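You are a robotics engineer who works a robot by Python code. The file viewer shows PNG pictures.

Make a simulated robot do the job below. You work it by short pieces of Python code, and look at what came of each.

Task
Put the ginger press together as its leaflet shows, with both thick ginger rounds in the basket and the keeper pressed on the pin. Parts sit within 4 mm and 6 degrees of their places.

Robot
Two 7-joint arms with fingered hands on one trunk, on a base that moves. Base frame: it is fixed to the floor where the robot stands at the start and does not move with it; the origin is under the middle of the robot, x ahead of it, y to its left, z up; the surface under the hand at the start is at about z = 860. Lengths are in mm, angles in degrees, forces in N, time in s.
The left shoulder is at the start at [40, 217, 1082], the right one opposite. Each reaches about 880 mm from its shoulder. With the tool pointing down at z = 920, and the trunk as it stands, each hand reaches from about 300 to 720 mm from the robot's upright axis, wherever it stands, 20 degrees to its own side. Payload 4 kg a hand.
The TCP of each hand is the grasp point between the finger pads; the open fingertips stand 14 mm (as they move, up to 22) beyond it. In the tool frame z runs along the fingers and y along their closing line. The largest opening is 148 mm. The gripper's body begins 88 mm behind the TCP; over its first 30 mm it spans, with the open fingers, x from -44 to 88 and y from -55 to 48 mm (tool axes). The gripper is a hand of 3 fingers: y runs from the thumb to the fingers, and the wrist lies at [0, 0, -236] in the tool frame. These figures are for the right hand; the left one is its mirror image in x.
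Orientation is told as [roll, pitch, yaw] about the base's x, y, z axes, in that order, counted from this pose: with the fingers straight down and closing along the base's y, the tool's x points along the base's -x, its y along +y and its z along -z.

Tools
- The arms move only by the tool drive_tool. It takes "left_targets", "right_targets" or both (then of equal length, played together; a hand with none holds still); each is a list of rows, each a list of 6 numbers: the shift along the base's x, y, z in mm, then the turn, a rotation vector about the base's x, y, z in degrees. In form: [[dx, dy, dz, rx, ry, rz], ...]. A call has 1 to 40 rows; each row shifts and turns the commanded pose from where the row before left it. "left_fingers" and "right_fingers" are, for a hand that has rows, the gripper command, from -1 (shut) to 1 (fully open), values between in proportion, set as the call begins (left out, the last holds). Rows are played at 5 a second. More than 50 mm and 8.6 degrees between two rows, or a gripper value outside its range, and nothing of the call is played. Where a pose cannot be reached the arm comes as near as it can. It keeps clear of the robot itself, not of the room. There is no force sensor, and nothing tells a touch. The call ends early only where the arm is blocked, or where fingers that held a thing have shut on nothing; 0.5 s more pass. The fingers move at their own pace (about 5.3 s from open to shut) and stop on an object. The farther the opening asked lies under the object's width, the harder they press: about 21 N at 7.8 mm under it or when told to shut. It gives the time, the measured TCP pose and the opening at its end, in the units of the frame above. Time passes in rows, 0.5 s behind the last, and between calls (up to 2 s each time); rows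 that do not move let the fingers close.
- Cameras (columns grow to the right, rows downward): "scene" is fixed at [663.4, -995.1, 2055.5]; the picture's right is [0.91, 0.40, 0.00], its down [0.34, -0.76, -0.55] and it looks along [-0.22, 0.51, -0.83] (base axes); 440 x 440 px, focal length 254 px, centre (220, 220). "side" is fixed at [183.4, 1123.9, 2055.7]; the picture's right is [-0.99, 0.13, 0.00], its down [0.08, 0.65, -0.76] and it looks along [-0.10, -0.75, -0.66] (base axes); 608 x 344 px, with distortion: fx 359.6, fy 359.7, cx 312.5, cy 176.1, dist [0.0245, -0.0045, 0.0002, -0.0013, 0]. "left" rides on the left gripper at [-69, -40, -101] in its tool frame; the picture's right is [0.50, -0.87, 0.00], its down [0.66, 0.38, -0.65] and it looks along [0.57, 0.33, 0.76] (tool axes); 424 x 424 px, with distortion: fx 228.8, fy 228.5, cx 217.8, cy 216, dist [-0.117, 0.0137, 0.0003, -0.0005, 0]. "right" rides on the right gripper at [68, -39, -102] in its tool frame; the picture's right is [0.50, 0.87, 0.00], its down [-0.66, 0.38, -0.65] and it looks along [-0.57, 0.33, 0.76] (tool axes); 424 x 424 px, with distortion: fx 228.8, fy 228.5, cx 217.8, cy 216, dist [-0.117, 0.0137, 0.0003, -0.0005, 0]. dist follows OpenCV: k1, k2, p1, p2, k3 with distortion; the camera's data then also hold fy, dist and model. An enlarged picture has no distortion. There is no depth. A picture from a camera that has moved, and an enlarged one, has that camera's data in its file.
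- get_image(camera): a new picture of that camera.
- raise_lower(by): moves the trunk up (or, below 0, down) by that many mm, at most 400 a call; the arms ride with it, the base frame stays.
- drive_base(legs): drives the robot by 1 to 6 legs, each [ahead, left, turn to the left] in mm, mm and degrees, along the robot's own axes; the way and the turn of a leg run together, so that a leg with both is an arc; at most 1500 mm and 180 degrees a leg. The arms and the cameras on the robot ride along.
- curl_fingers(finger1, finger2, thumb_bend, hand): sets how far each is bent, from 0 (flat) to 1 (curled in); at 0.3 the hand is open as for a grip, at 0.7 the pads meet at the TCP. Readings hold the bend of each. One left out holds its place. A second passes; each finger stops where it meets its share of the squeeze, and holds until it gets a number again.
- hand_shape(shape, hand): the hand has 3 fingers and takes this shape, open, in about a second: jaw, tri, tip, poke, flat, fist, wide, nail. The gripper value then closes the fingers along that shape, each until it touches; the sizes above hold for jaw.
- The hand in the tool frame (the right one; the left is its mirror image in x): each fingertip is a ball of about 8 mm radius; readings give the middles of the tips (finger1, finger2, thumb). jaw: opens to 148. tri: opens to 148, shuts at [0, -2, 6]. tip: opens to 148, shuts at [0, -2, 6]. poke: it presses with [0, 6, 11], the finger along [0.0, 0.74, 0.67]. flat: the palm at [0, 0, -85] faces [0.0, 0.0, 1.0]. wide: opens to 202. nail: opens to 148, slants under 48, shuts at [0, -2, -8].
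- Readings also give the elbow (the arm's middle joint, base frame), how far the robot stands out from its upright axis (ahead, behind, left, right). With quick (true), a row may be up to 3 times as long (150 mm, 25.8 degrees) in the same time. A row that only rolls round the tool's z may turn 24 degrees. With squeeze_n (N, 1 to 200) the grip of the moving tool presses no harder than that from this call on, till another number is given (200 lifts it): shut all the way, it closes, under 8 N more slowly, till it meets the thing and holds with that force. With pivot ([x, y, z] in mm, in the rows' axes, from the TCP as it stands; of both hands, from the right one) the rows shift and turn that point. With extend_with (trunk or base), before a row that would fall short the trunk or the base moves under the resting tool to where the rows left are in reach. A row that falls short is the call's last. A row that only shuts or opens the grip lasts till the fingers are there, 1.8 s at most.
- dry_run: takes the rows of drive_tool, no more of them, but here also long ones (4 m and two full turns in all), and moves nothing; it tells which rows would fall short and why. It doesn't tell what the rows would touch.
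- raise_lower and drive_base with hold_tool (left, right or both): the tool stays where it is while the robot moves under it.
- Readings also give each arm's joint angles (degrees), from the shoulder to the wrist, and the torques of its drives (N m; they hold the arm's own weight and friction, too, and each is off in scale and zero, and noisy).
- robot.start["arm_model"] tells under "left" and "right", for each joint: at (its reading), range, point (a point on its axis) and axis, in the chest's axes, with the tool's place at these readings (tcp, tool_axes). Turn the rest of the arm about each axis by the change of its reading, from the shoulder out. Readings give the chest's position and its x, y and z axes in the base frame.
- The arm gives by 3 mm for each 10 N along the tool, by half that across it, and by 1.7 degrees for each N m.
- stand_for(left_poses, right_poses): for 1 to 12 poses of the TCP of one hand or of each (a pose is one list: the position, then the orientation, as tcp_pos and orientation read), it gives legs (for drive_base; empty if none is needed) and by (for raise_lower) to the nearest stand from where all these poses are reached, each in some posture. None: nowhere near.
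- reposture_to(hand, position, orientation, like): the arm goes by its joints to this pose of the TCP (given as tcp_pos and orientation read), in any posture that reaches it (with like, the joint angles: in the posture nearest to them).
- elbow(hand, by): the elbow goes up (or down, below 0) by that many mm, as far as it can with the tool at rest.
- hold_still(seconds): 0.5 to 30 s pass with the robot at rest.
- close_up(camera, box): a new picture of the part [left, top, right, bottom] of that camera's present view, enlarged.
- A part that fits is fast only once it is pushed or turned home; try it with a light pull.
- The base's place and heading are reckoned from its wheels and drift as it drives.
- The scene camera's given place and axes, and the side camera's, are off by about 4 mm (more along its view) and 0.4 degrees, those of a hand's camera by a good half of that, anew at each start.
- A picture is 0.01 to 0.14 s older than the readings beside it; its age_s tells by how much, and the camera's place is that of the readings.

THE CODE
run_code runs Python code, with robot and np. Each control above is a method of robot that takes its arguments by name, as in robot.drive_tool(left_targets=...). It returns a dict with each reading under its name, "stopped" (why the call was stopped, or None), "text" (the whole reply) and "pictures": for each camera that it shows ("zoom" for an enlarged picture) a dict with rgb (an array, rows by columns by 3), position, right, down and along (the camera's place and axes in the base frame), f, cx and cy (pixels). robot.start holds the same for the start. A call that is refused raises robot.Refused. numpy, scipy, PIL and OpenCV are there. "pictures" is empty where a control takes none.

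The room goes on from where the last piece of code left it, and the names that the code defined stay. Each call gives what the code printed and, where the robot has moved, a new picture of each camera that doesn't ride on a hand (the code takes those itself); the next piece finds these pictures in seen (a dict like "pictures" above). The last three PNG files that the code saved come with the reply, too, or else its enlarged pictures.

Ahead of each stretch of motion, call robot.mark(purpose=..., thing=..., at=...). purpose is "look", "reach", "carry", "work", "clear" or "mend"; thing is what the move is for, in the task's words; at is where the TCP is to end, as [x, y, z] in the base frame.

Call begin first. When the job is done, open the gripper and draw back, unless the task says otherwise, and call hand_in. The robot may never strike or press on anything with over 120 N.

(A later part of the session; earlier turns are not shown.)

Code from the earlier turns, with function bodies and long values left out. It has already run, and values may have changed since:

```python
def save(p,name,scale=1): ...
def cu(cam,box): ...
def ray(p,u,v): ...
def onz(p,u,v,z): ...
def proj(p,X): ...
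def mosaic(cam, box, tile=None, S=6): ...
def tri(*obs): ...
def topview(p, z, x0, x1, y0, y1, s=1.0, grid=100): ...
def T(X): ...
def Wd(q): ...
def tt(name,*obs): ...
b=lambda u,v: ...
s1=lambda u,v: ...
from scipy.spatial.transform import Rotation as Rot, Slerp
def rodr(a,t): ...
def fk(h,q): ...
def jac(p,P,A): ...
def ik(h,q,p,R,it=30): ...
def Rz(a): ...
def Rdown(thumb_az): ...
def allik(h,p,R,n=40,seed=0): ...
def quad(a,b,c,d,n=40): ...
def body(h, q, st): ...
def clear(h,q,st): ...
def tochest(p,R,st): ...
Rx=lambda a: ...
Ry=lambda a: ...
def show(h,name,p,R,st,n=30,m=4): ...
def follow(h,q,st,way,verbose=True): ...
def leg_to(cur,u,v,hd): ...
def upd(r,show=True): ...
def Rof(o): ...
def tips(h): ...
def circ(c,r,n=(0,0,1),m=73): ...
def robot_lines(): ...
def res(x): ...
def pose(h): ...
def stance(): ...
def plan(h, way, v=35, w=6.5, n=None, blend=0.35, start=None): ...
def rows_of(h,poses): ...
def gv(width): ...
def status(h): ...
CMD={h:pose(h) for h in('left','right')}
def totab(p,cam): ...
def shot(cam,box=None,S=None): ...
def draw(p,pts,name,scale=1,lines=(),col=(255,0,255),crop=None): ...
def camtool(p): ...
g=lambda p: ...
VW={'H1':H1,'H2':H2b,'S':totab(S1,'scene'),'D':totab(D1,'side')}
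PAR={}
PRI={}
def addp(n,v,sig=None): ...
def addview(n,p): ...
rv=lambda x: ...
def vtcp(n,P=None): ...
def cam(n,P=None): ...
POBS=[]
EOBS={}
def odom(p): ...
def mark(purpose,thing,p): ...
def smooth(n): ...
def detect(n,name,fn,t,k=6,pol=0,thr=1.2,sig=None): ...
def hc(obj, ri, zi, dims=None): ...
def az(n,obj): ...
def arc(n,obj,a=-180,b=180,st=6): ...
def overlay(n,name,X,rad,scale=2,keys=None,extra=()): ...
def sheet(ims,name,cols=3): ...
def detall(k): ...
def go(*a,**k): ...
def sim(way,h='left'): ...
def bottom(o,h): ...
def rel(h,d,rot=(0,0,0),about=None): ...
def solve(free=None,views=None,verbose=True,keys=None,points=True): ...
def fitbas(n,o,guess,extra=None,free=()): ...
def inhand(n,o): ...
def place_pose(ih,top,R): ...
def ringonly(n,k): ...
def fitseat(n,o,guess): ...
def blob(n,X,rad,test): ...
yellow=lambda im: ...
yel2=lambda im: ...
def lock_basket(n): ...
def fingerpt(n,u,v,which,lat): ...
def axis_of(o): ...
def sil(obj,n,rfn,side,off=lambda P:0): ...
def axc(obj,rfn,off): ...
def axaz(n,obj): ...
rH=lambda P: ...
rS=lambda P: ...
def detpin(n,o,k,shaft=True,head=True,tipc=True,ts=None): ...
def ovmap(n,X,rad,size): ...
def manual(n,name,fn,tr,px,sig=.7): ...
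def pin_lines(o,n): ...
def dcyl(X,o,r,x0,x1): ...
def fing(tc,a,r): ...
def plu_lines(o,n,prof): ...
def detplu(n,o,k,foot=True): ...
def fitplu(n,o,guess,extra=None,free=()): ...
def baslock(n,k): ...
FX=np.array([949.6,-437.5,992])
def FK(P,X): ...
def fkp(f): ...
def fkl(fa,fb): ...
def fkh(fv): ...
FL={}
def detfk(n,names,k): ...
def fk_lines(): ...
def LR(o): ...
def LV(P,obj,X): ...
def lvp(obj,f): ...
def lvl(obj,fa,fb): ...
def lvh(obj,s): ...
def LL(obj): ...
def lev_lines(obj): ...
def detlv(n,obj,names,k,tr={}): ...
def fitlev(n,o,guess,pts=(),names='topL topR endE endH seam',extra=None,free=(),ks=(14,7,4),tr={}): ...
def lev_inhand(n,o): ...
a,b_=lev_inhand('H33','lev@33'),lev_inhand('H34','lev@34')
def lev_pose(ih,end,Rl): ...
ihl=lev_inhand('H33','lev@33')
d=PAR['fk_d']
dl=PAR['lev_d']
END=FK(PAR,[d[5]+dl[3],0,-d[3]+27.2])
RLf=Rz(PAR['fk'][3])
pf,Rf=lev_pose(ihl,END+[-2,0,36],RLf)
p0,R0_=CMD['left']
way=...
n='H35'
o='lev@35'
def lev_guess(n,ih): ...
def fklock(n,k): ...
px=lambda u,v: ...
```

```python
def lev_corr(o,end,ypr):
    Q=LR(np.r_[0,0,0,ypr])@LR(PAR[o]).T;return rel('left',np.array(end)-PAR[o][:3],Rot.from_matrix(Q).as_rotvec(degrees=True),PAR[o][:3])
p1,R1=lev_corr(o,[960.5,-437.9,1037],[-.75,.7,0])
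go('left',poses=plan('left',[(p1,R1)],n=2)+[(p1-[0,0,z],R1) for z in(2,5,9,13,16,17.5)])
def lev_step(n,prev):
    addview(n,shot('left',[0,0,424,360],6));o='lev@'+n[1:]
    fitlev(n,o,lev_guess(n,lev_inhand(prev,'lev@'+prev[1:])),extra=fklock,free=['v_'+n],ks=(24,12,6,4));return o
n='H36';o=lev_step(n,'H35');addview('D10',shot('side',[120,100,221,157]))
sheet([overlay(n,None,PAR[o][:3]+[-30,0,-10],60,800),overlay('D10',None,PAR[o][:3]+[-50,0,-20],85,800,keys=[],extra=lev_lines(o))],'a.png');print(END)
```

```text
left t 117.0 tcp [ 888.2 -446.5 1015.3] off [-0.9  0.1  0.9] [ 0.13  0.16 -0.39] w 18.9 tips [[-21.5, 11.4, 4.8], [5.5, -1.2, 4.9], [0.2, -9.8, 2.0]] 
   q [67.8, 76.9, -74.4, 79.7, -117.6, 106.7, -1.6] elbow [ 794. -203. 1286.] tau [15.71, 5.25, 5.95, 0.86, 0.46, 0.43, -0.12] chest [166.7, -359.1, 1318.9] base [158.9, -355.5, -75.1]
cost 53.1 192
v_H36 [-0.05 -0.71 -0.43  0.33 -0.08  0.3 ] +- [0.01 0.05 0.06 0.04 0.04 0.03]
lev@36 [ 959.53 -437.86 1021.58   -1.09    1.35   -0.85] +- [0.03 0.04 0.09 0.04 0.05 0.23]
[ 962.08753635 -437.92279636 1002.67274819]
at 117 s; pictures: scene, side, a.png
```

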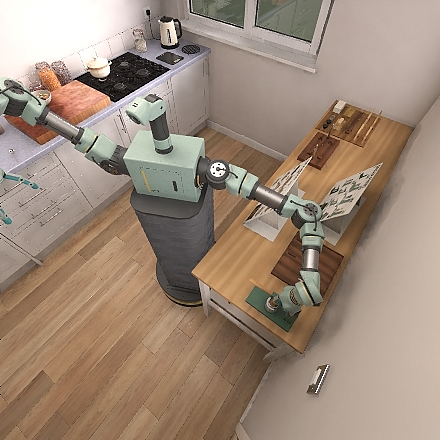

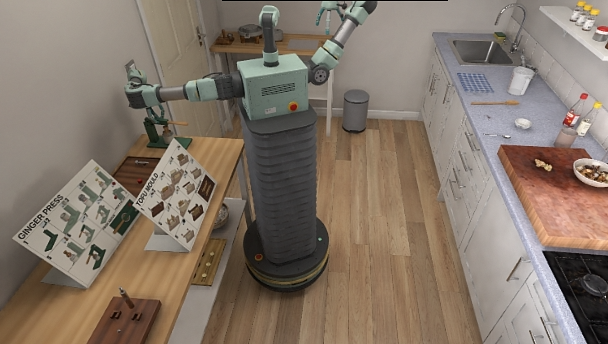

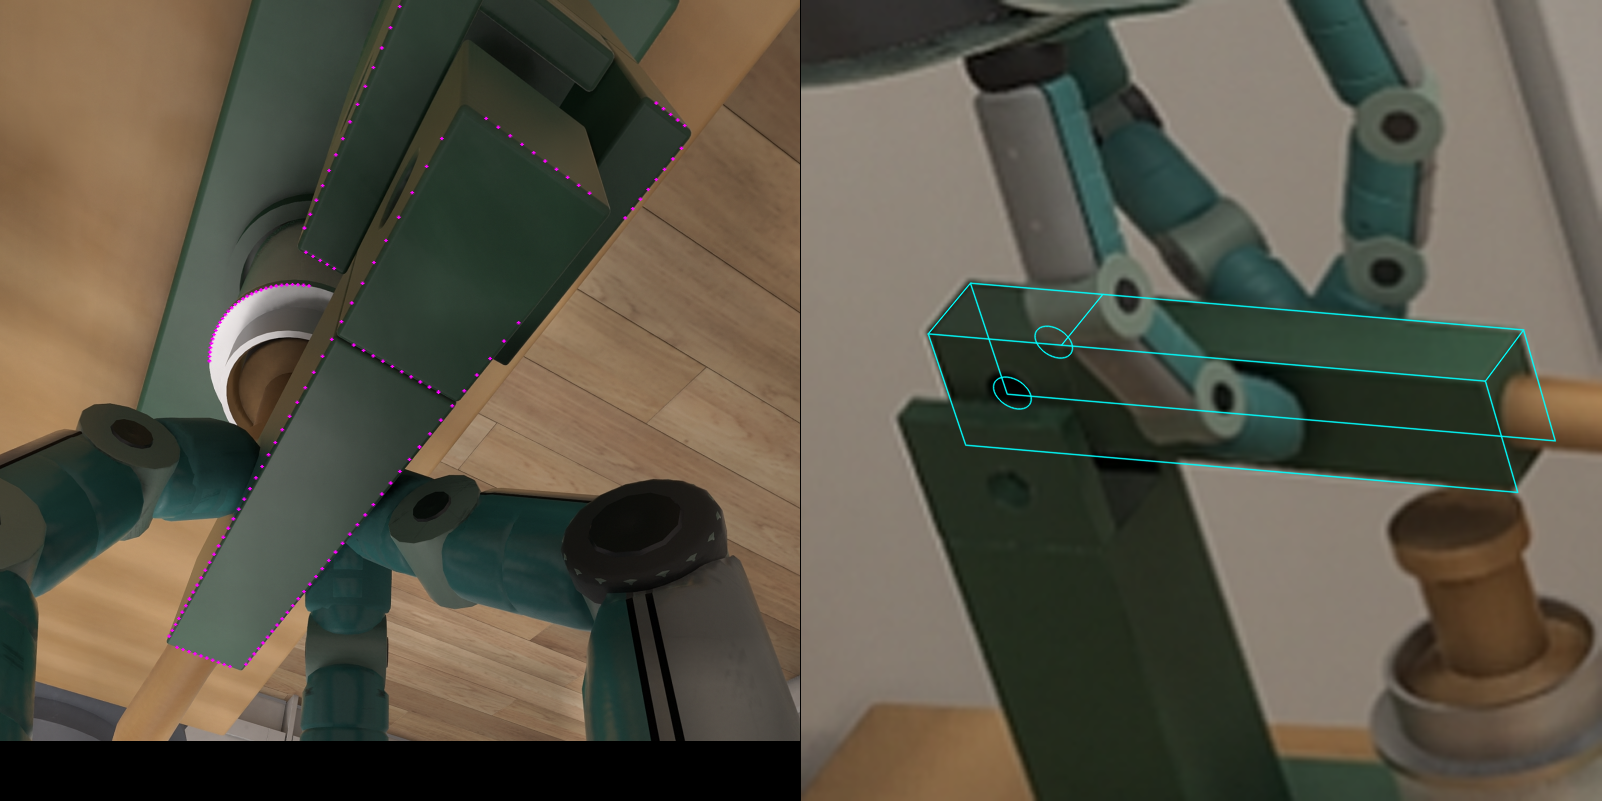

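```python
go('left',[rel('left',[2.4,0,-15.8])],v=6)
n='H37';o=lev_step(n,'H36');addview('D11',shot('side',[120,100,221,157]))
sheet([overlay(n,None,PAR[o][:3]+[-10,0,-10],35,600),overlay('D11',None,FX,30,600,keys=[]),overlay('D10',None,FX+[0,0,10],30,600,keys=[],extra=lev_lines('lev@36')+[FL['holeLo'](PAR,np.arange(0,361,10.))])],'a.png');print(END)
```

```text
left t 118.4 tcp [ 890.1 -446.2 1000.3] off [-1.4  0.3  1.7] [ 0.13  0.16 -0.39] w 18.6 tips [[-21.5, 11.4, 4.8], [6.1, -1.4, 5.3], [0.2, -9.8, 2.0]] 
   q [65.8, 76.2, -74.4, 78.5, -116.5, 104.0, -1.3] elbow [ 796. -209. 1277.] tau [16.04, 5.1, 5.69, -0.04, 0.42, 0.37, 0.01] chest [166.6, -359.1, 1318.8] base [158.9, -355.5, -75.1]
cost 23.6 194
v_H37 [-0.28 -0.23  0.2   0.15  0.    0.03] +- [0.01 0.03 0.05 0.04 0.03 0.03]
lev@37 [ 960.99 -437.53 1007.76   -1.43    2.41   -0.93] +- [0.02 0.04 0.09 0.04 0.05 0.22]
[ 962.08753635 -437.92279636 1002.67274819]
at 118 s; pictures: scene, side, a.png
```

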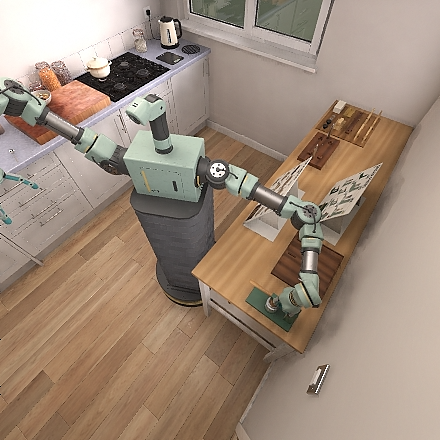

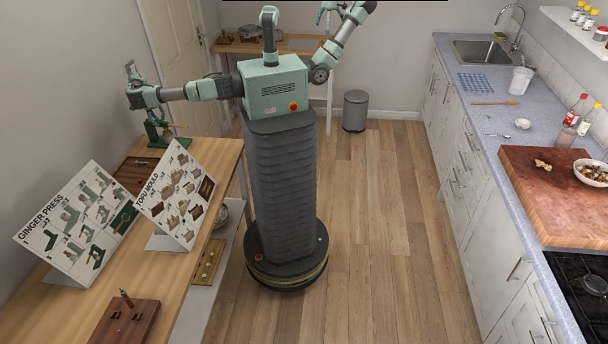

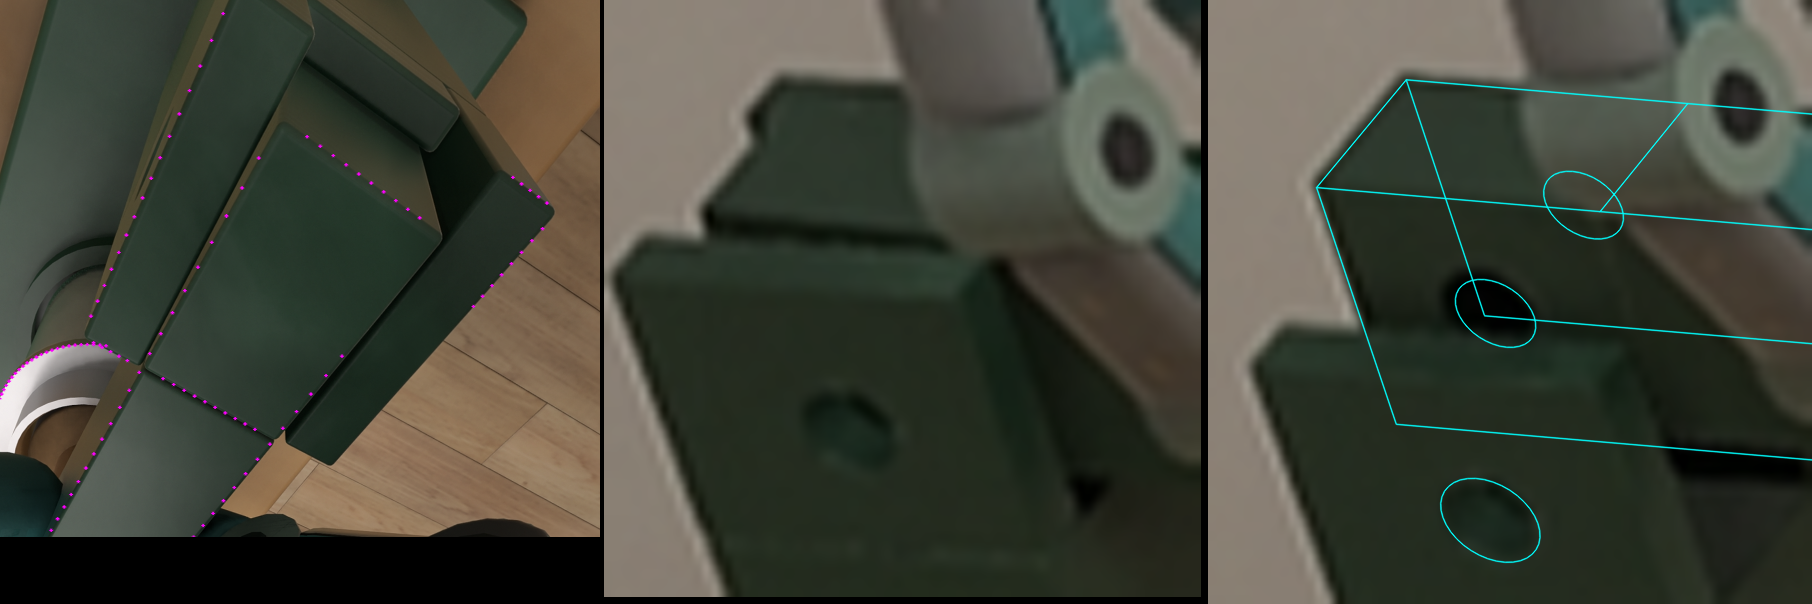

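```python
go('left',[rel('left',[.3,-.5,-3.6],(0,.7,.3),LV(PAR,o,[-70,0,-14]))],n=3)
n='H38';o=lev_step(n,'H37')
def holes(o):
    d=PAR['lev_d'];f=PAR['fk_d'];print('lever hole',LV(PAR,o,[-14.3,0,-13.6]).round(2),'fork hole',FK(PAR,[f[5],0,-f[4]]).round(2),'bar bottom at plunger',LV(PAR,o,[-110,0,-27.4]).round(1),'at floor edge',LV(PAR,o,[-30,0,-27.4]).round(1))
holes(o)
sheet([overlay(n,None,PAR[o][:3]+[-10,0,-10],45,700)],'a.png')
```

```text
left t 119.5 tcp [ 889.6 -446.6  997. ] off [-2.3  0.4  2. ] [ 0.23 -0.01 -0.25] w 18.7 tips [[-21.5, 11.4, 4.8], [6.1, -1.4, 5.3], [0.2, -9.8, 2.0]] 
   q [65.6, 75.7, -74.5, 77.1, -116.1, 104.2, -1.9] elbow [ 793. -209. 1280.] tau [14.88, 3.99, 4.59, 0.37, 0.36, 0.39, 0.02] chest [164.6, -357.7, 1319.5] base [158.9, -355.5, -75.1]
cost 30.2 181
v_H38 [-0.06 -0.49 -0.18 -0.25 -0.01  0.05] +- [0.01 0.03 0.05 0.04 0.04 0.03]
lev@38 [ 960.19 -437.98  998.31   -1.21   -1.5    -0.37] +- [0.03 0.04 0.1  0.04 0.06 0.25]
lever hole [ 945.54 -437.76  985.08] fork hole [ 947.57 -437.73  989.03] bar bottom at plunger [ 849.5 -435.8  973.8] at floor edge [ 929.5 -437.5  971.7]
at 120 s; pictures: scene, side, a.png
```

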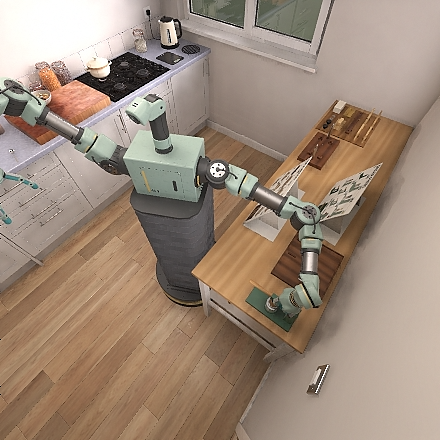

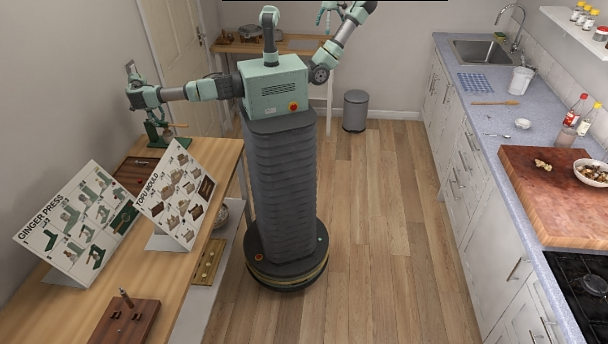

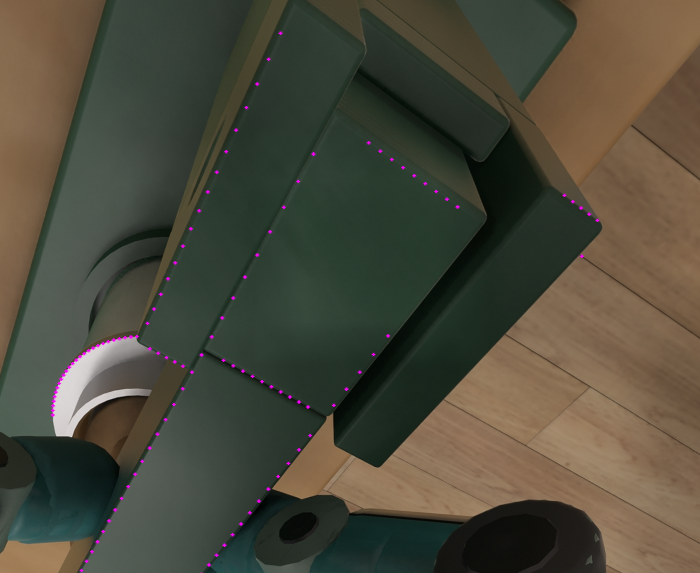

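```python
mp_=ovmap(n,PAR[o][:3]+[-10,0,-10],45,700)
for k in [k for k in EOBS if k[0]==n]: del EOBS[k]
PAR['v_'+n][:]=0
def fklock(n,k):
    detfk(n,'topLo endLf endRb topRo endRf topRi',min(k,8));detect(n,'bas_f',hc('bas@g',2,3),np.arange(30,110,3.),min(k,8),pol=1)
for f_,uv in[(lambda d:(d[0],-d[1],0),(604,227)),(lambda d:(-d[0],-d[1],0),(378,468)),(lambda d:(-d[0],d[1],0),(137,341))]: POBS.append((n,fkp(f_),mp_([uv])[0],3))
solve(free=['v_'+n],views=[n],verbose=False)
fitlev(n,o,[961,-437.7,1003.5,-1.2,1.2,0],[(lambda d:(0,-d[0],0),mp_([(488,214)])[0]),(lambda d:(0,d[0],0),mp_([(337,106)])[0]),(lambda d:(-d[6],d[0],0),mp_([(205,350)])[0]),(lambda d:(-d[6],-d[0],0),mp_([(327,414)])[0])],extra=fklock,free=['v_'+n],ks=(12,6,4))
holes(o)
sheet([overlay(n,None,PAR[o][:3]+[-25,0,-10],60,900)],'a.png')
```

```text
cost 89.8 237
v_H38 [-0.06 -0.9  -0.26  0.03 -0.03 -0.05] +- [0.01 0.03 0.04 0.03 0.04 0.03]
lev@38 [ 961.83 -437.83 1001.83   -1.06   -0.24    0.29] +- [0.03 0.05 0.09 0.05 0.05 0.26]
lever hole [ 947.48 -437.5   988.29] fork hole [ 947.57 -437.73  989.03] bar bottom at plunger [ 851.7 -435.7  974.9] at floor edge [ 931.7 -437.1  974.6]
at 120 s; pictures: a.png
```

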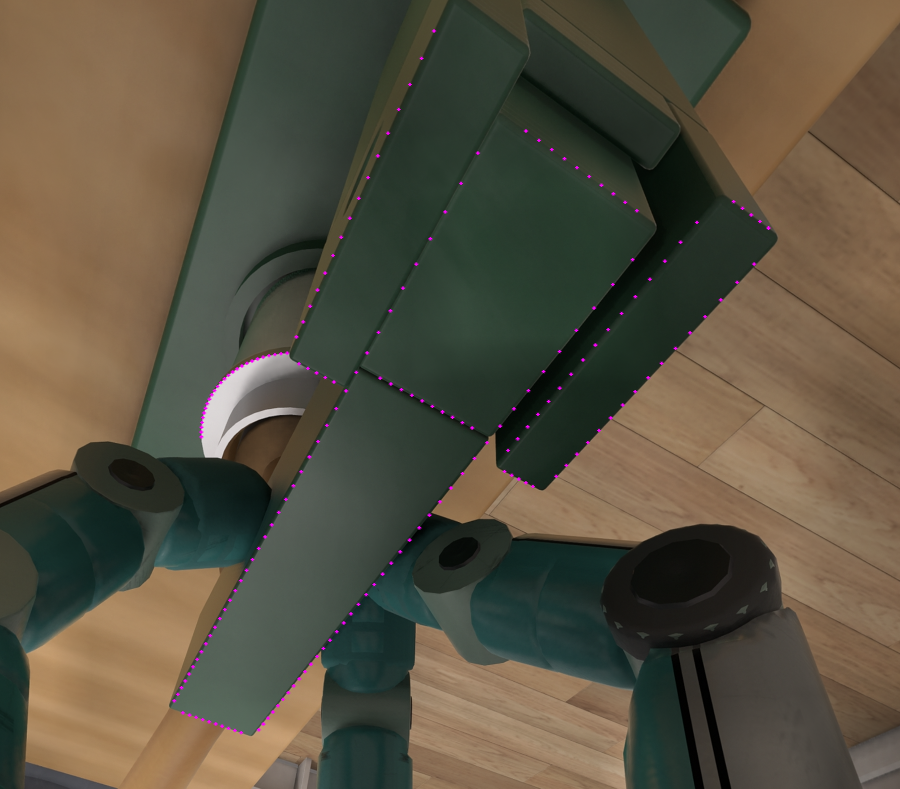

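```python
mark('clear','lever',CMD['left'][0]+[0,0,45])
go('left',width=44,hold=1)
n='H39';addview(n,shot('left',[0,0,424,360],6));o='lev@39'
PAR['v_'+n][:3]=vtcp('H38')[0]-VW[n]['tcp2'][0]
draw(cam(n),[],'a.png',.5,lev_lines('lev@38')+fk_lines(),(0,255,255),crop=[600,0,2400,1800])
```

```text
left t 121.7 tcp [ 890.4 -446.9  995.7] off [-1.5  0.2  0.7] [ 0.19  0.13 -0.26] w 44.3 tips [[-26.7, 15.7, 5.6], [26.1, 15.1, 5.8], [0.2, -29.5, 6.1]] 
   q [65.3, 75.5, -74.5, 76.6, -115.9, 104.0, -2.1] elbow [ 796. -213. 1277.] tau [15.16, 4.63, 4.49, -0.36, 0.18, 0.26, -0.02] chest [164.6, -357.7, 1319.5] base [158.9, -355.5, -75.1]
at 122 s; pictures: scene, side, a.png
```

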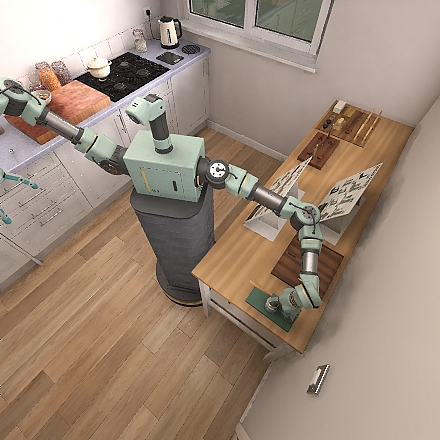

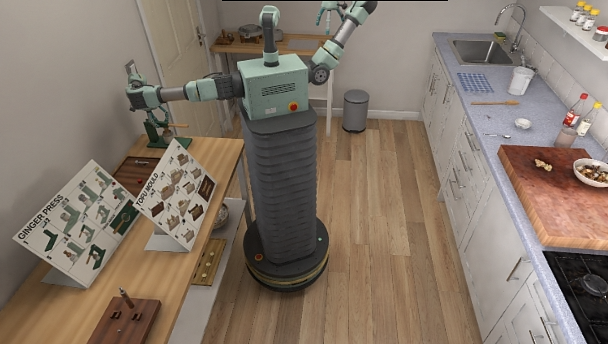

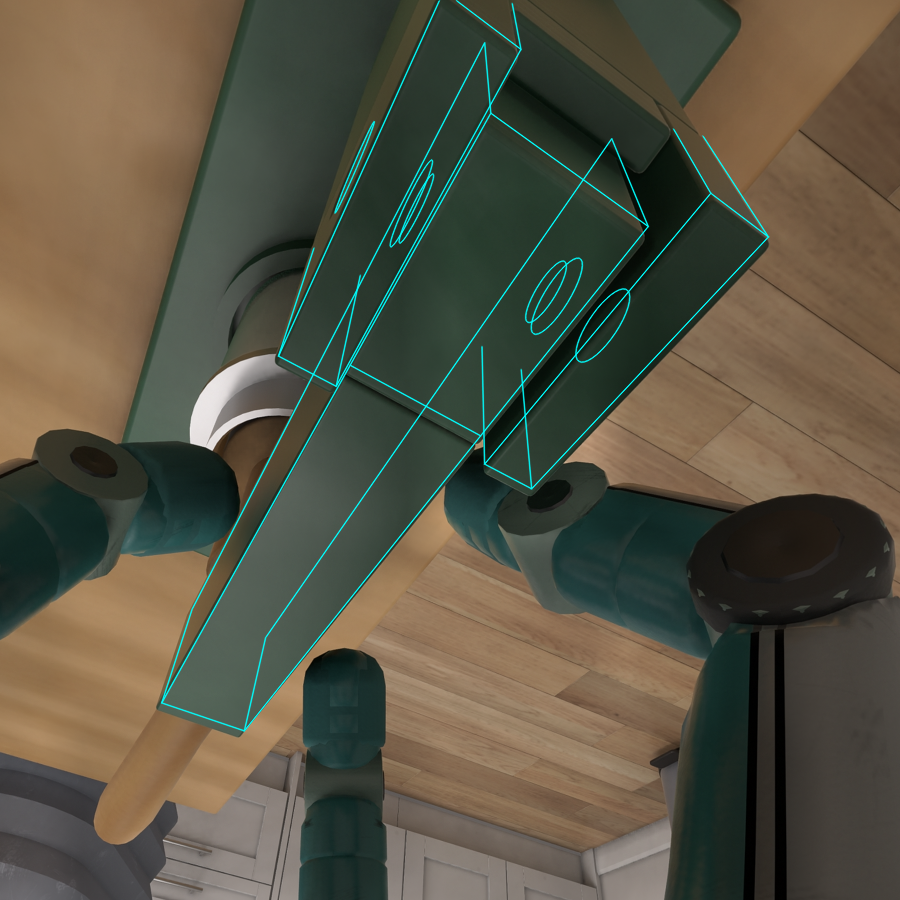

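```python
for k in(14,7,4):
    fklock(n,k);solve(free=['v_'+n],views=[n],verbose=False)
fitlev(n,o,PAR['lev@38'],extra=fklock,free=['v_'+n],ks=(10,6,4),tr=dict(topL=np.linspace(.3,.97,30)));holes(o)
go('left',[rel('left',[-2,0,45])],v=20)
addview('H40',shot('left',[0,0,424,360],6))
RPn=Rdown(120.2);pp=PAR['pin'][:3]+[3.6,0,0];print(pp)
way=[((905,-380,1055),Rdown(20)),((945,-270,1000),Rdown(100)),((pp[0]+1,pp[1]-.7,950),RPn),((pp[0]+1,pp[1]-.7,908),RPn)]
sim(way)
mark('reach','pin',pp+[0,0,6])
go('left',way,w=8,v=32,width=36)
addview('H41',shot('left',[0,0,424,360],6));addview('S10',shot('scene'));addview('D12',shot('side'))
sheet([overlay('H41',None,PAR['pin'][:3]+[-15,0,0],50,600,extra=pin_lines('pin','H41')),overlay('S10',None,FX+[-55,0,0],95,600,extra=lev_lines('lev@39')),overlay('S10',None,FX,30,600)],'a.png')
```

```text
cost 64.0 213
v_H39 [-0.16 -0.42 -0.51  0.18 -0.06  0.03] +- [0.01 0.03 0.04 0.03 0.04 0.03]
lev@39 [ 962.11 -437.44 1003.21   -1.12    0.34   -0.5 ] +- [0.03 0.05 0.09 0.04 0.05 0.25]
lever hole [ 947.9  -437.28  989.53] fork hole [ 947.57 -437.73  989.03] bar bottom at plunger [ 852.3 -435.5  975.2] at floor edge [ 932.3 -437.1  975.6]
left t 123.2 tcp [ 888.9 -447.9 1040.5] off [-1.1 -0.8  0.5] [ 0.19  0.13 -0.26] w 44.3 tips [[-26.7, 15.7, 5.6], [26.1, 15.1, 5.8], [0.2, -29.5, 6.1]] 
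   q [71.1, 77.0, -74.3, 79.1, -119.5, 112.3, -4.0] elbow [ 798. -207. 1290.] tau [15.32, 3.38, 4.74, 0.36, 0.13, 0.33, -0.08] chest [164.5, -357.6, 1319.5] base [158.9, -355.5, -75.1]
[ 955.70895641 -243.73286776  874.87760989]
0          [  66   89  -71   94 -123  103   57] elbow [ 780. -132. 1315.] 68 wall tofu 137 err 0.0
1          [  62   98  -84   86 -108   82  128] elbow [ 759.  -85. 1332.] 69 wall tofu 146 err 0.0
2          [  60   96  -92   79 -100   70  146] elbow [ 764.  -95. 1321.] 57 wall tofu 139 err 0.0
3          [ 58  92 -97  75 -94  62 146] elbow [ 772. -113. 1306.] 57 wall tofu 129 err 0.0
left t 128.5 tcp [ 955.  -243.5  908.3] off [-1.7  1.   0.3] [-0.01  0.22 -0.38] w 35.7 tips [[-21.8, 13.5, 6.1], [22.9, 12.8, 6.1], [0.0, -25.9, 6.0]] 
   q [56.6, 92.7, -95.3, 75.5, -93.4, 62.4, 145.4] elbow [ 768. -109. 1310.] tau [4.97, 7.29, 3.77, -1.1, 0.18, 0.01, 0.04] chest [164.4, -357.6, 1316.6] base [158.9, -355.5, -75.1]
at 128 s; pictures: scene, side, a.png
```

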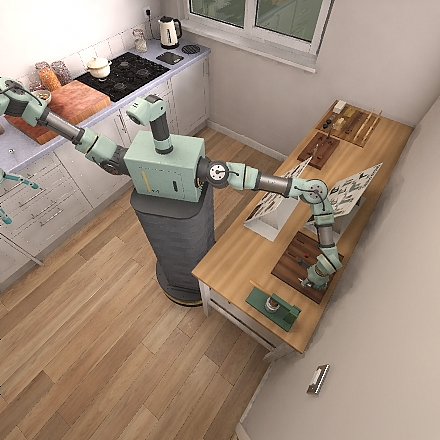

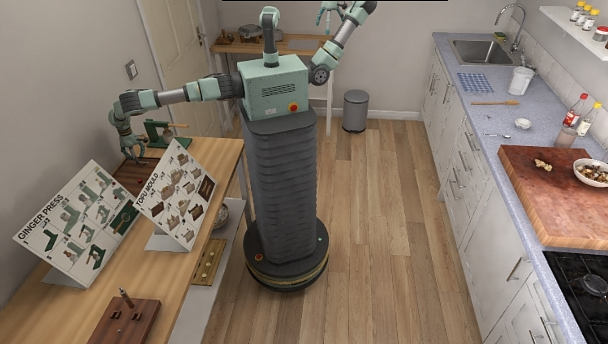

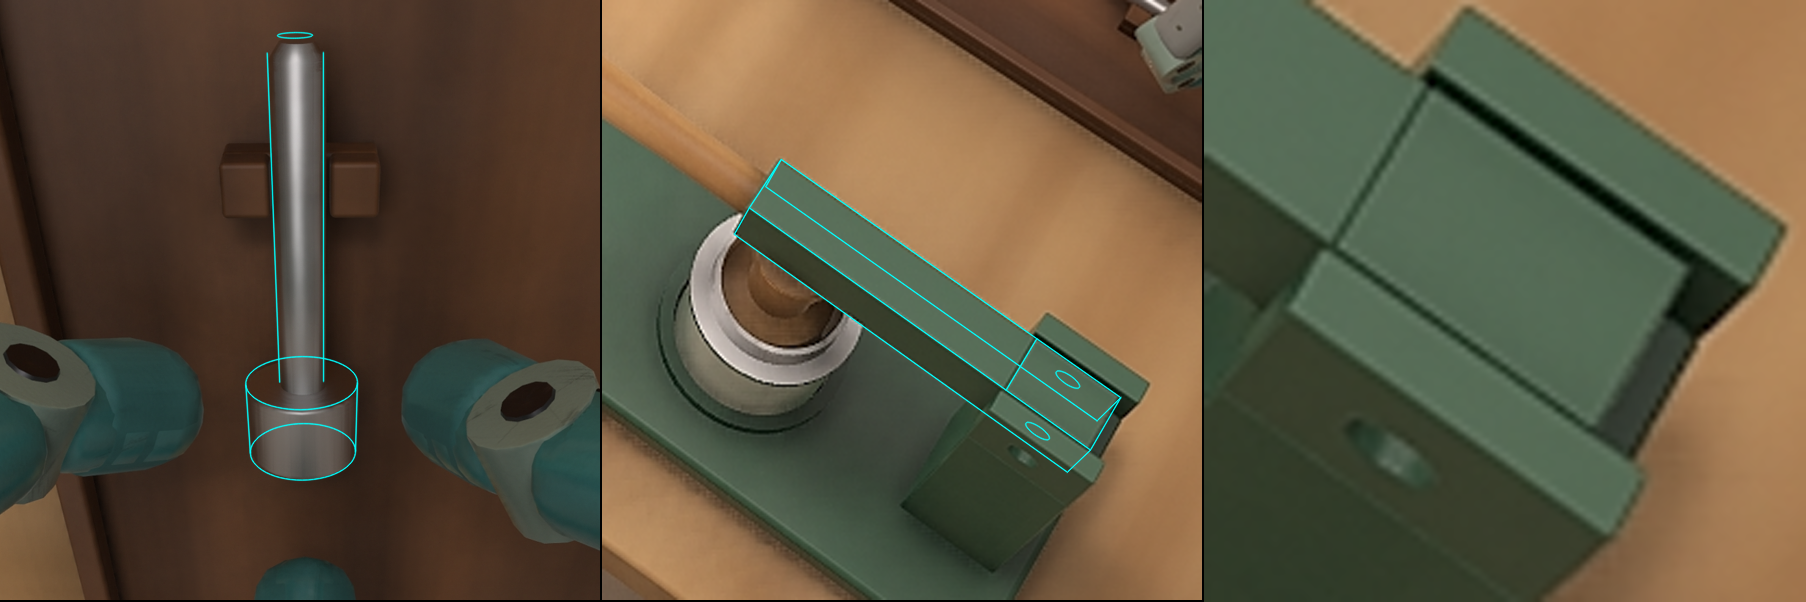

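```python
go('left',[rel('left',[.6,-.3,-28.2])],v=11)
n='H42';addview(n,shot('left',[0,0,424,360],6));print(vtcp(n)[0])
addview('D13',shot('side',[100,130,201,187]))
sheet([overlay(n,None,PAR['pin'][:3]+[-15,0,0],50,800,extra=pin_lines('pin',n)),overlay('D13',None,PAR['pin'][:3],60,800,extra=pin_lines('pin','D13'))],'a.png')
```

```text
left t 129.8 tcp [ 956.  -243.4  880.9] off [-1.3  1.4  1.1] [-0.1   0.17 -0.38] w 35.7 tips [[-21.8, 13.5, 6.1], [22.1, 12.4, 6.9], [0.0, -25.9, 6.0]] 
   q [54.0, 89.6, -97.4, 72.2, -89.0, 57.3, 145.1] elbow [ 773. -125. 1294.] tau [5.22, 7.16, 3.1, -0.6, 0.1, 0.13, 0.04] chest [164.4, -357.9, 1316.6] base [158.9, -355.5, -75.1]
[ 955.60073834 -243.53197596  880.82947476]
at 130 s; pictures: scene, side, a.png
```

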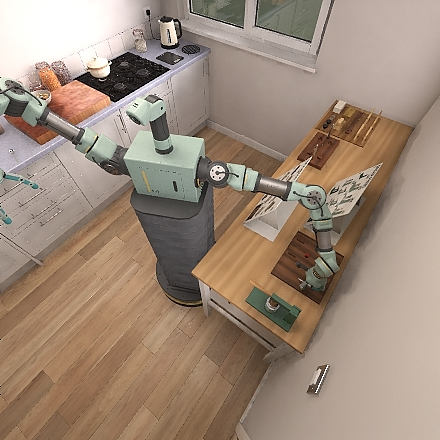

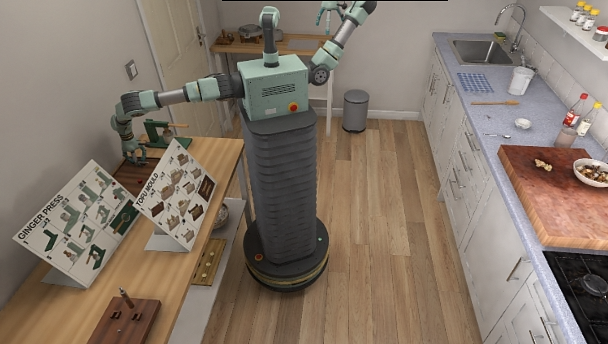

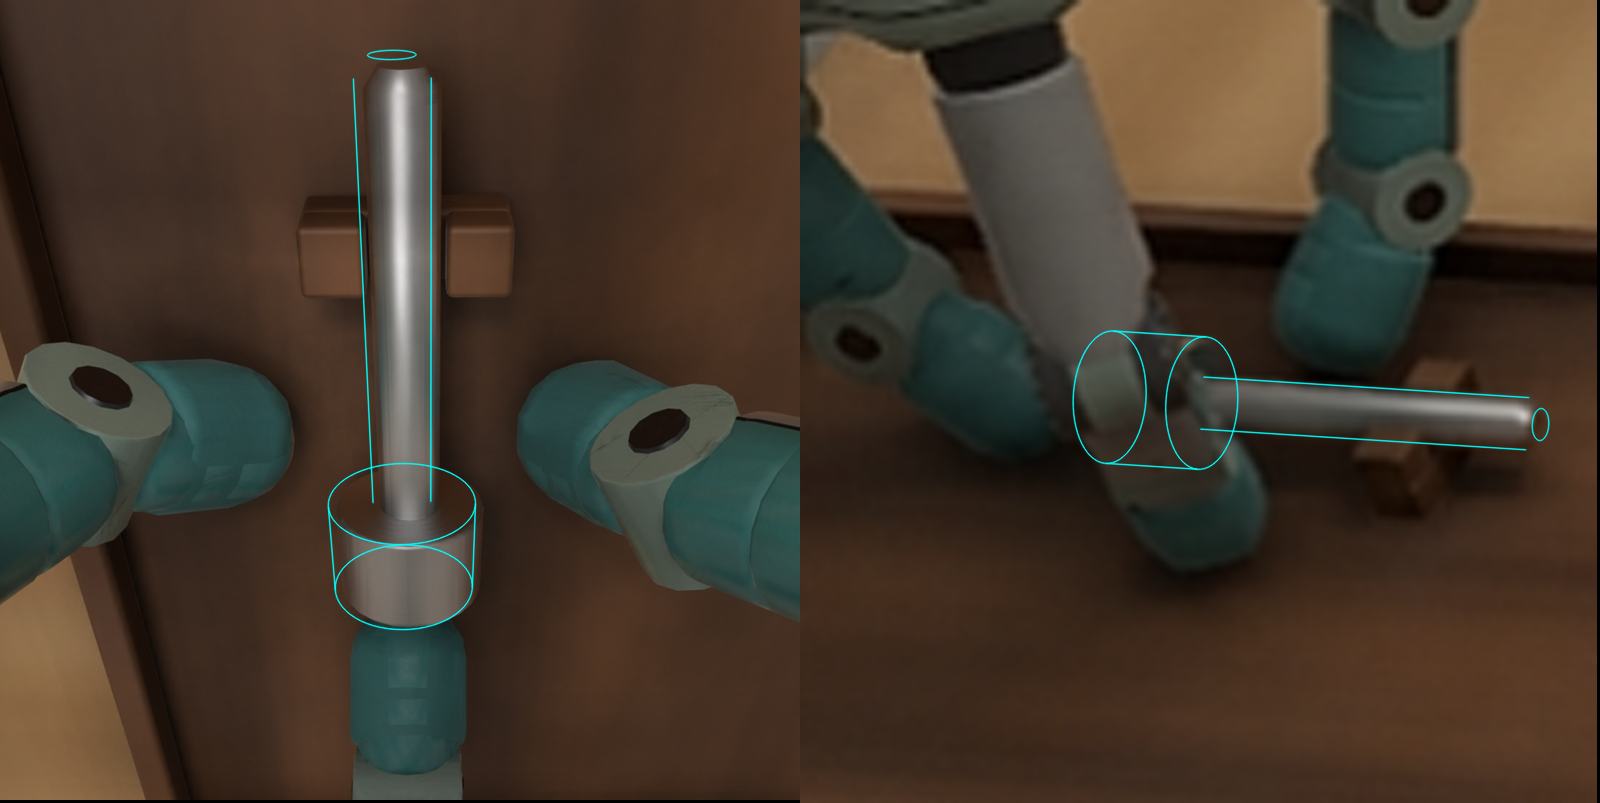

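```python
go('left',width=0,hold=1,squeeze_n=12)
addview('H43',shot('left',[100,0,330,300],6))
mark('carry','pin',(947,-480,995))
go('left',[rel('left',[0,0,40])],v=12)
addview('H44',shot('left',[100,0,330,300],6));addview('D14',shot('side',[100,130,201,187]));addview('S11',shot('scene'))
X=vtcp('H44')[0]+[-15,0,-6]
sheet([overlay('H43',None,vtcp('H43')[0]+[-18,0,-6],50,600),overlay('H44',None,X+[-3,0,0],50,600),overlay('D14',None,X,55,600),overlay('S11',None,X,55,600)],'a.png',2)
```

```text
left t 131.6 tcp [ 955.5 -243.5  880.4] off [-1.8  1.3  0.6] [ 0.04  0.14 -0.38] w 16.8 tips [[-11.6, 4.8, 3.8], [14.9, 9.2, 6.1], [0.1, -13.8, 4.6]] 
   q [53.9, 89.6, -97.4, 72.2, -89.1, 57.2, 145.3] elbow [ 776. -125. 1295.] tau [5.58, 8.26, 2.91, -0.52, 0.02, 0.32, -0.09] chest [164.3, -358.0, 1316.6] base [158.9, -355.5, -75.1]
left t 133.2 tcp [ 955.3 -244.5  918. ] off [-2.   0.2 -1.8] [-0.01  0.22 -0.38] w 15.4 tips [[-10.2, 5.2, 5.0], [16.2, 8.7, 6.3], [0.0, -12.4, 3.9]] 
   q [56.2, 93.7, -93.3, 76.6, -94.8, 64.2, 145.4] elbow [ 768. -106. 1310.] tau [6.47, 7.95, 3.93, -0.69, 0.11, 0.23, -0.05] chest [164.5, -357.8, 1316.6] base [158.9, -355.5, -75.1]
at 133 s; pictures: scene, side, a.png
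```

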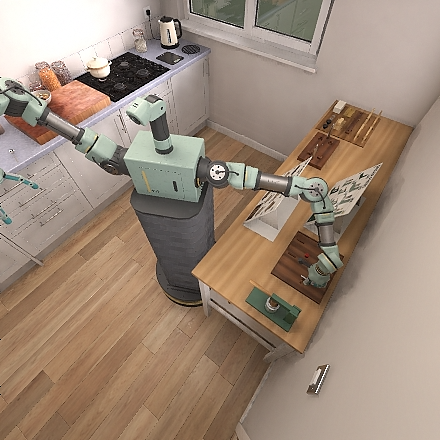

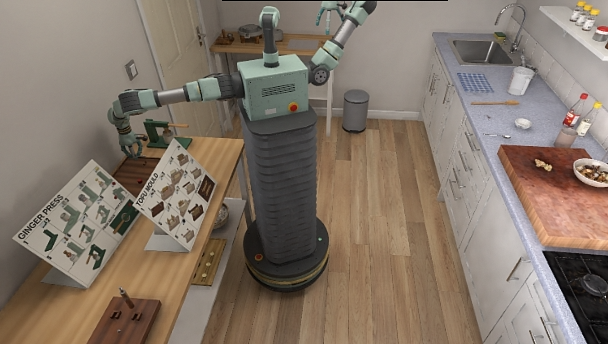

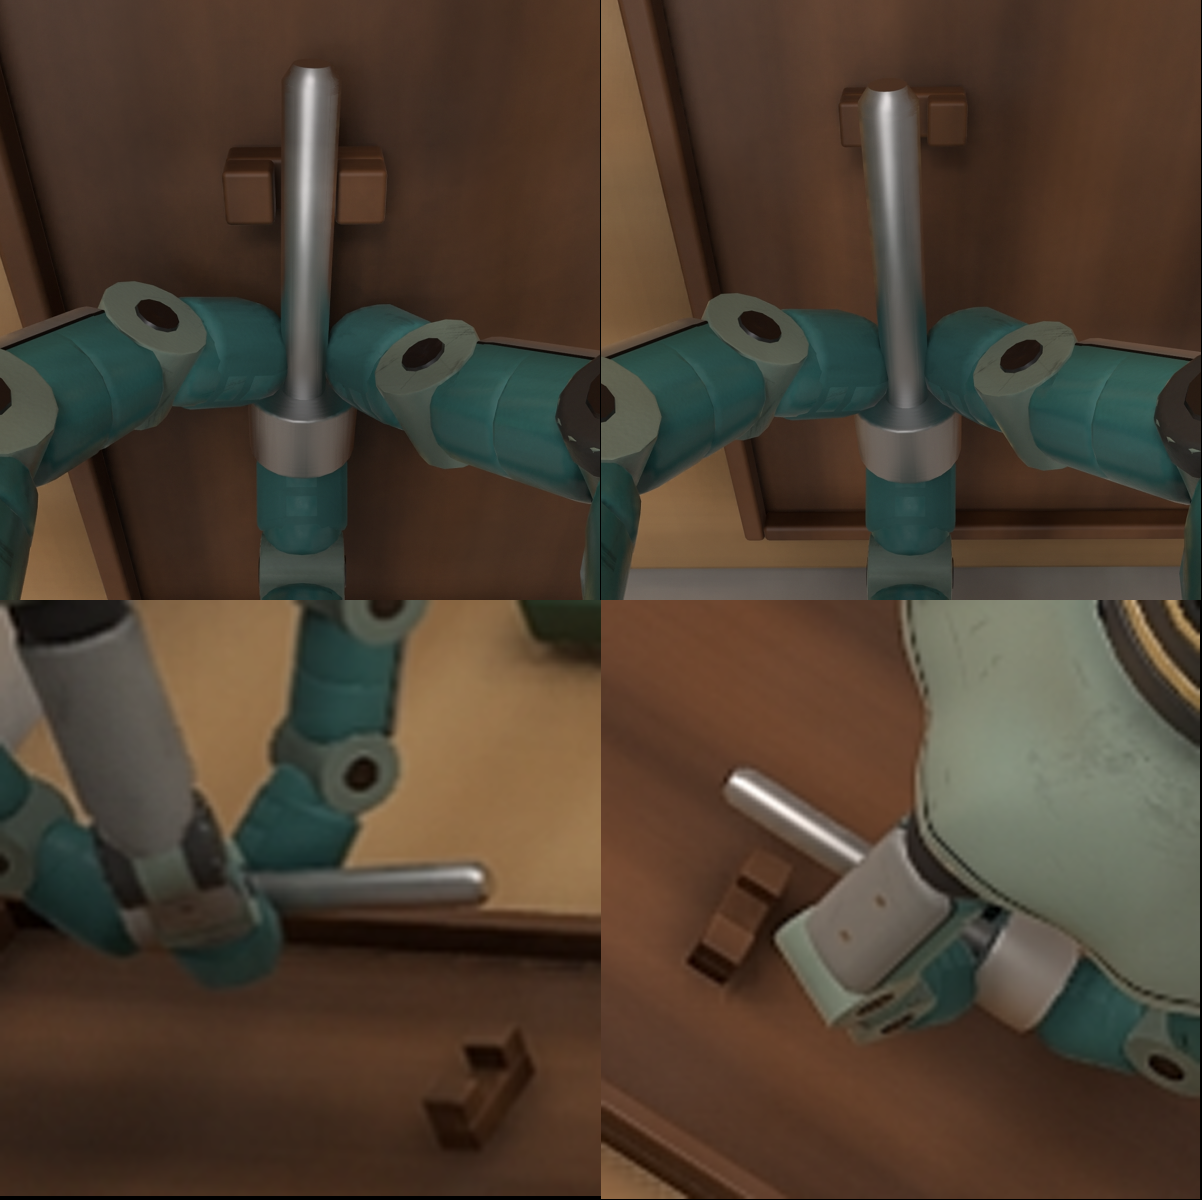

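```python
def enh(im,g=1.6):
    im=im.astype(float);m=im.mean(-1,keepdims=True);im=m+(im-m)*1.3;return np.clip(255*(np.clip(im,0,255)/255*g)**.9,0,255).astype('uint8')
XA=X+[-6,0,0]
addp('pin_d',[10,14.1,3.95,51.7,2.5],[.1,.3,.05,.3,1])
sheet([enh(overlay('H44',None,XA,36,1000)),enh(overlay('H42',None,PAR['pin'][:3]+[-20,0,0],36,1000))],'a.png')
```

```text
at 133 s; pictures: a.png
```

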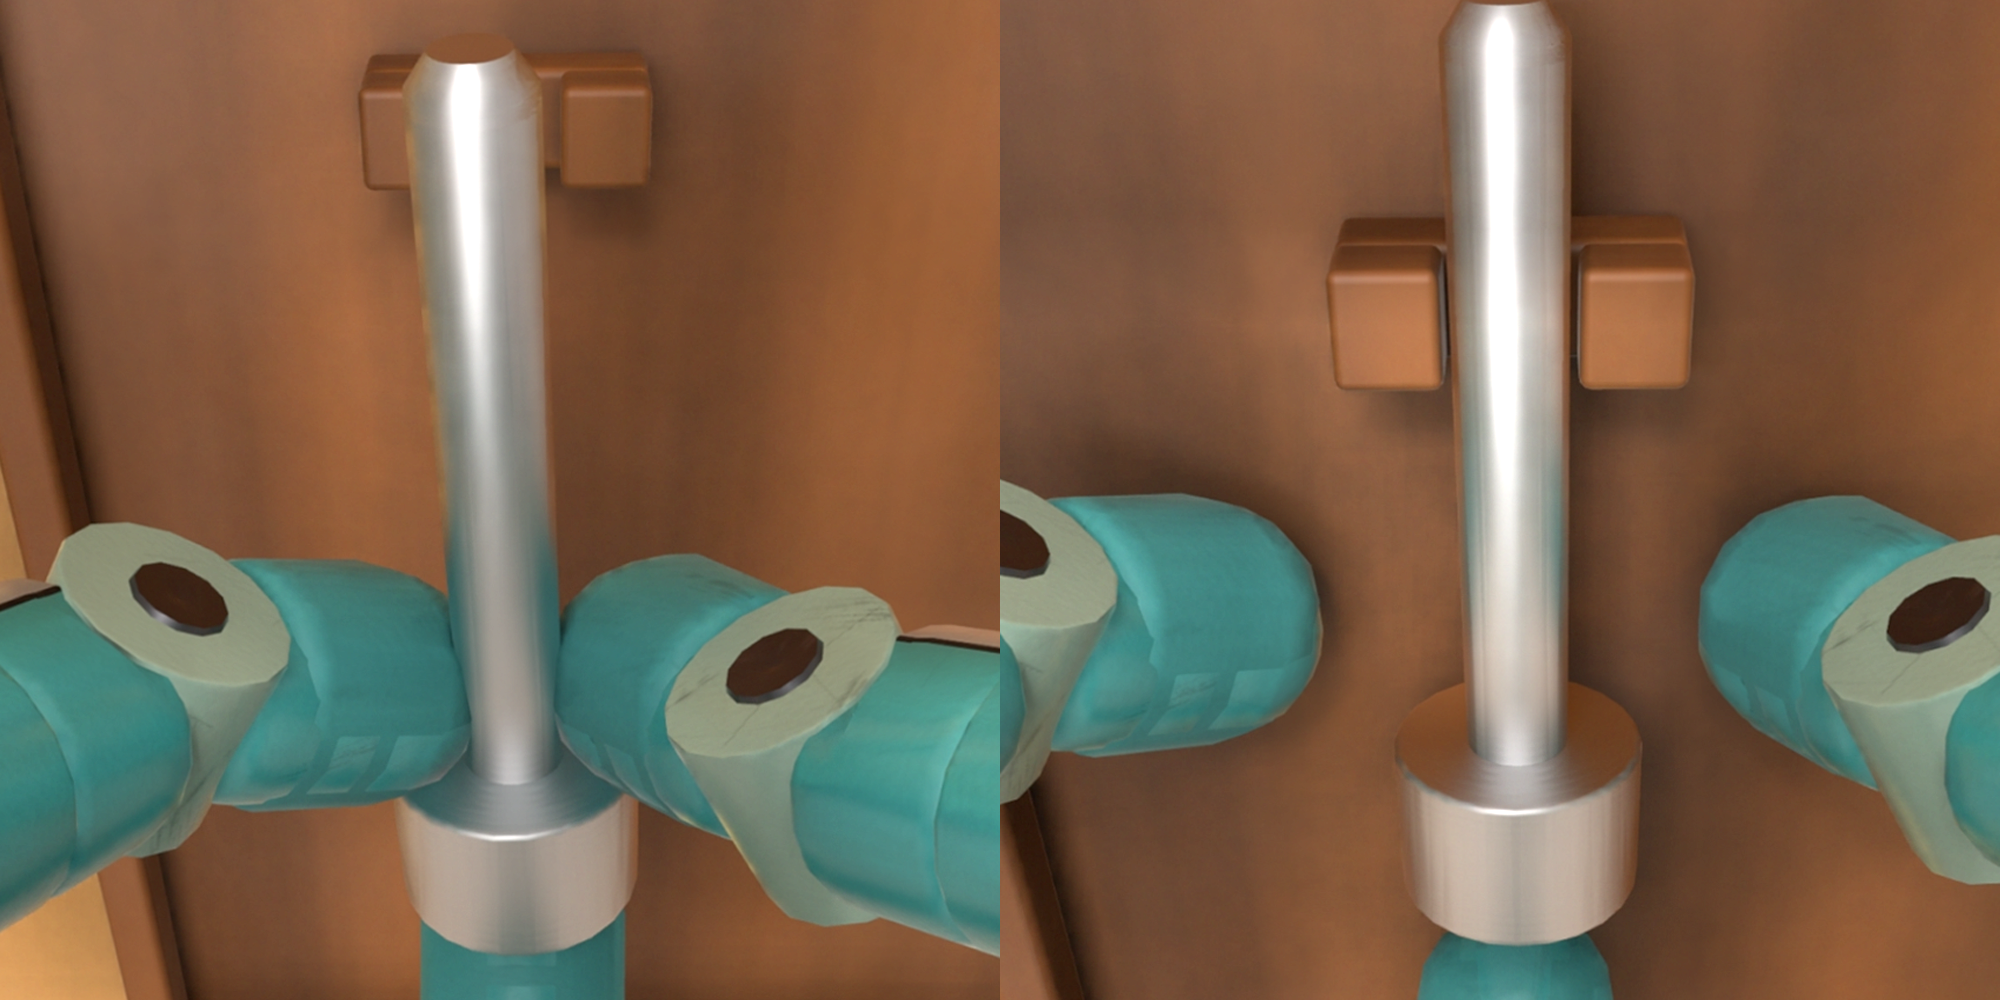

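```python
def man_sil(n,o,part,j,px,sig=1.5):
    tr=np.arange(-14,52,.5);rf=rH if part=='h' else rS
    best=min((1,-1),key=lambda sd:np.linalg.norm(proj(cam(n),sil(o,n,rf,sd)(PAR,tr))-px[0],axis=1).min()) if j not in(1,-1) else j
    manual(n,f'pin_{part}{best}',sil(o,n,rf,best),tr,px,sig)
def man_pair(n,o,part,A,B_,sig=1.5):
    rf=rH if part=='h' else rS;t0=np.array([10.]);dv=(proj(cam(n),sil(o,n,rf,1)(PAR,t0))-proj(cam(n),sil(o,n,rf,-1)(PAR,t0)))[0]
    ax=proj(cam(n),sil(o,n,rf,1)(PAR,t0+10))[0]-proj(cam(n),sil(o,n,rf,1)(PAR,t0))[0];nn=np.array([ax[1],-ax[0]]);s=1 if (dv@nn)*((A.mean(0)-B_.mean(0))@nn)>0 else -1
    man_sil(n,o,part,s,A,sig);man_sil(n,o,part,-s,B_,sig)
def pin_circles(n,o,k,tip=True):
    a0=axaz(n,o)[0]
    if tip: detect(n,'pin_tip',axc(o,lambda P:P['pin_d'][4],lambda P:P['pin_d'][3]),a0+np.arange(-70,71,10.),k,thr=2)
    detect(n,'pin_e',axc(o,rH,lambda P:-P['pin_d'][1]+.2),a0+np.arange(-60,61,6.),k,thr=2)
    detect(n,'pin_sh',axc(o,lambda P:P['pin_d'][0]-.4,lambda P:0),a0+np.r_[np.arange(-60,-15,6.),np.arange(20,61,6.)],min(k,6),thr=2)
m44=ovmap('H44',XA,36,1000);m42=ovmap('H42',PAR['pin'][:3]+[-20,0,0],36,1000);mD=ovmap('D14',X,55,600);mS=ovmap('S11',X,55,600)
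o='pin@44';addp(o,np.r_[vtcp('H44')[0]+[0,0,-6],182,5])
PRI['pin']=(np.r_[PAR['pin'][:4],0],np.array([50,50,50,50,.2]))
pinpt=lambda o,f:(lambda P:P[o][:3]+axis_of(P[o])[0]*f(P['pin_d']))
POBS.append(('H44',pinpt(o,lambda d:d[3]),m44([(471,48)])[0],1.5))
for it,k in enumerate((0,12,6,4)):
    man_pair('H44',o,'s',m44([(405,100),(425,310),(447,560)]),m44([(542,95),(550,350),(558,600)]))
    man_pair('H44',o,'h',m44([(399,815),(406,875)]),m44([(638,810),(637,862)]))
    man_pair('H42','pin','s',m42([(1440,45),(1455,430),(1464,670)],1000),m42([(1571,45),(1570,430),(1570,670)],1000))
    man_pair('H42','pin','h',m42([(1396,765),(1403,870)],1000),m42([(1642,755),(1638,860)],1000))
    man_pair('D14',o,'s',mD([(280,870),(465,863)],0,600),mD([(285,911),(465,905)],0,600),.6)
    man_pair('S11',o,'s',mS([(755,771),(865,843)],601,600),mS([(731,804),(843,877)],601,600),.6)
    if k: pin_circles('H44',o,k);pin_circles('H42','pin',k+6 if k>6 else k);pin_circles('H41','pin',k)
    solve(free=[o,'pin','pin_d','v_H41','v_H42','v_H44'],verbose=(k==4))
def pin_inhand(n,o):
    t,R=vtcp(n);return R.T@(PAR[o][:3]-t),R.T@axis_of(PAR[o])[0]
print(pin_inhand('H44',o))
sheet([overlay(n,None,XA,40,600,keys=[],extra=pin_lines(o,n)) for n in('H44','D14','S11')],'a.png')
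sv=dict(PAR);solve(free=[o],views=['H44']);PAR.update(sv)
```

```text
cost 131.8 254
pin [ 952.29 -243.71  874.79  180.24    0.26] +- [0.06 0.04 0.22 0.06 0.15]
pin_d [ 9.97 13.74  3.94 52.45  2.48] +- [0.04 0.04 0.02 0.1  0.08]
v_H41 [-0.47 -0.23  0.16 -0.01 -0.03 -0.01] +- [0.15 0.1  0.23 0.12 0.12 0.09]
v_H42 [-0.72 -1.05  0.66 -0.01 -0.05 -0.03] +- [0.14 0.05 0.22 0.12 0.12 0.07]
v_H44 [-0.06 -0.01 -0.65  0.   -0.04 -0.01] +- [0.5  0.22 0.36 0.12 0.12 0.12]
pin@44 [ 954.46 -243.31  912.94  181.91    6.61] +- [0.54 0.22 0.27 0.13 0.31]
(array([ 0.40254931, -0.56608827,  4.83460746]), array([-0.87850031, -0.46455529, -0.11147014]))
cost 25.8 61
pin@44 [ 954.19 -243.31  913.26  181.89    7.16] +- [0.16 0.04 0.19 0.05 0.32]
at 133 s; pictures: a.png
```

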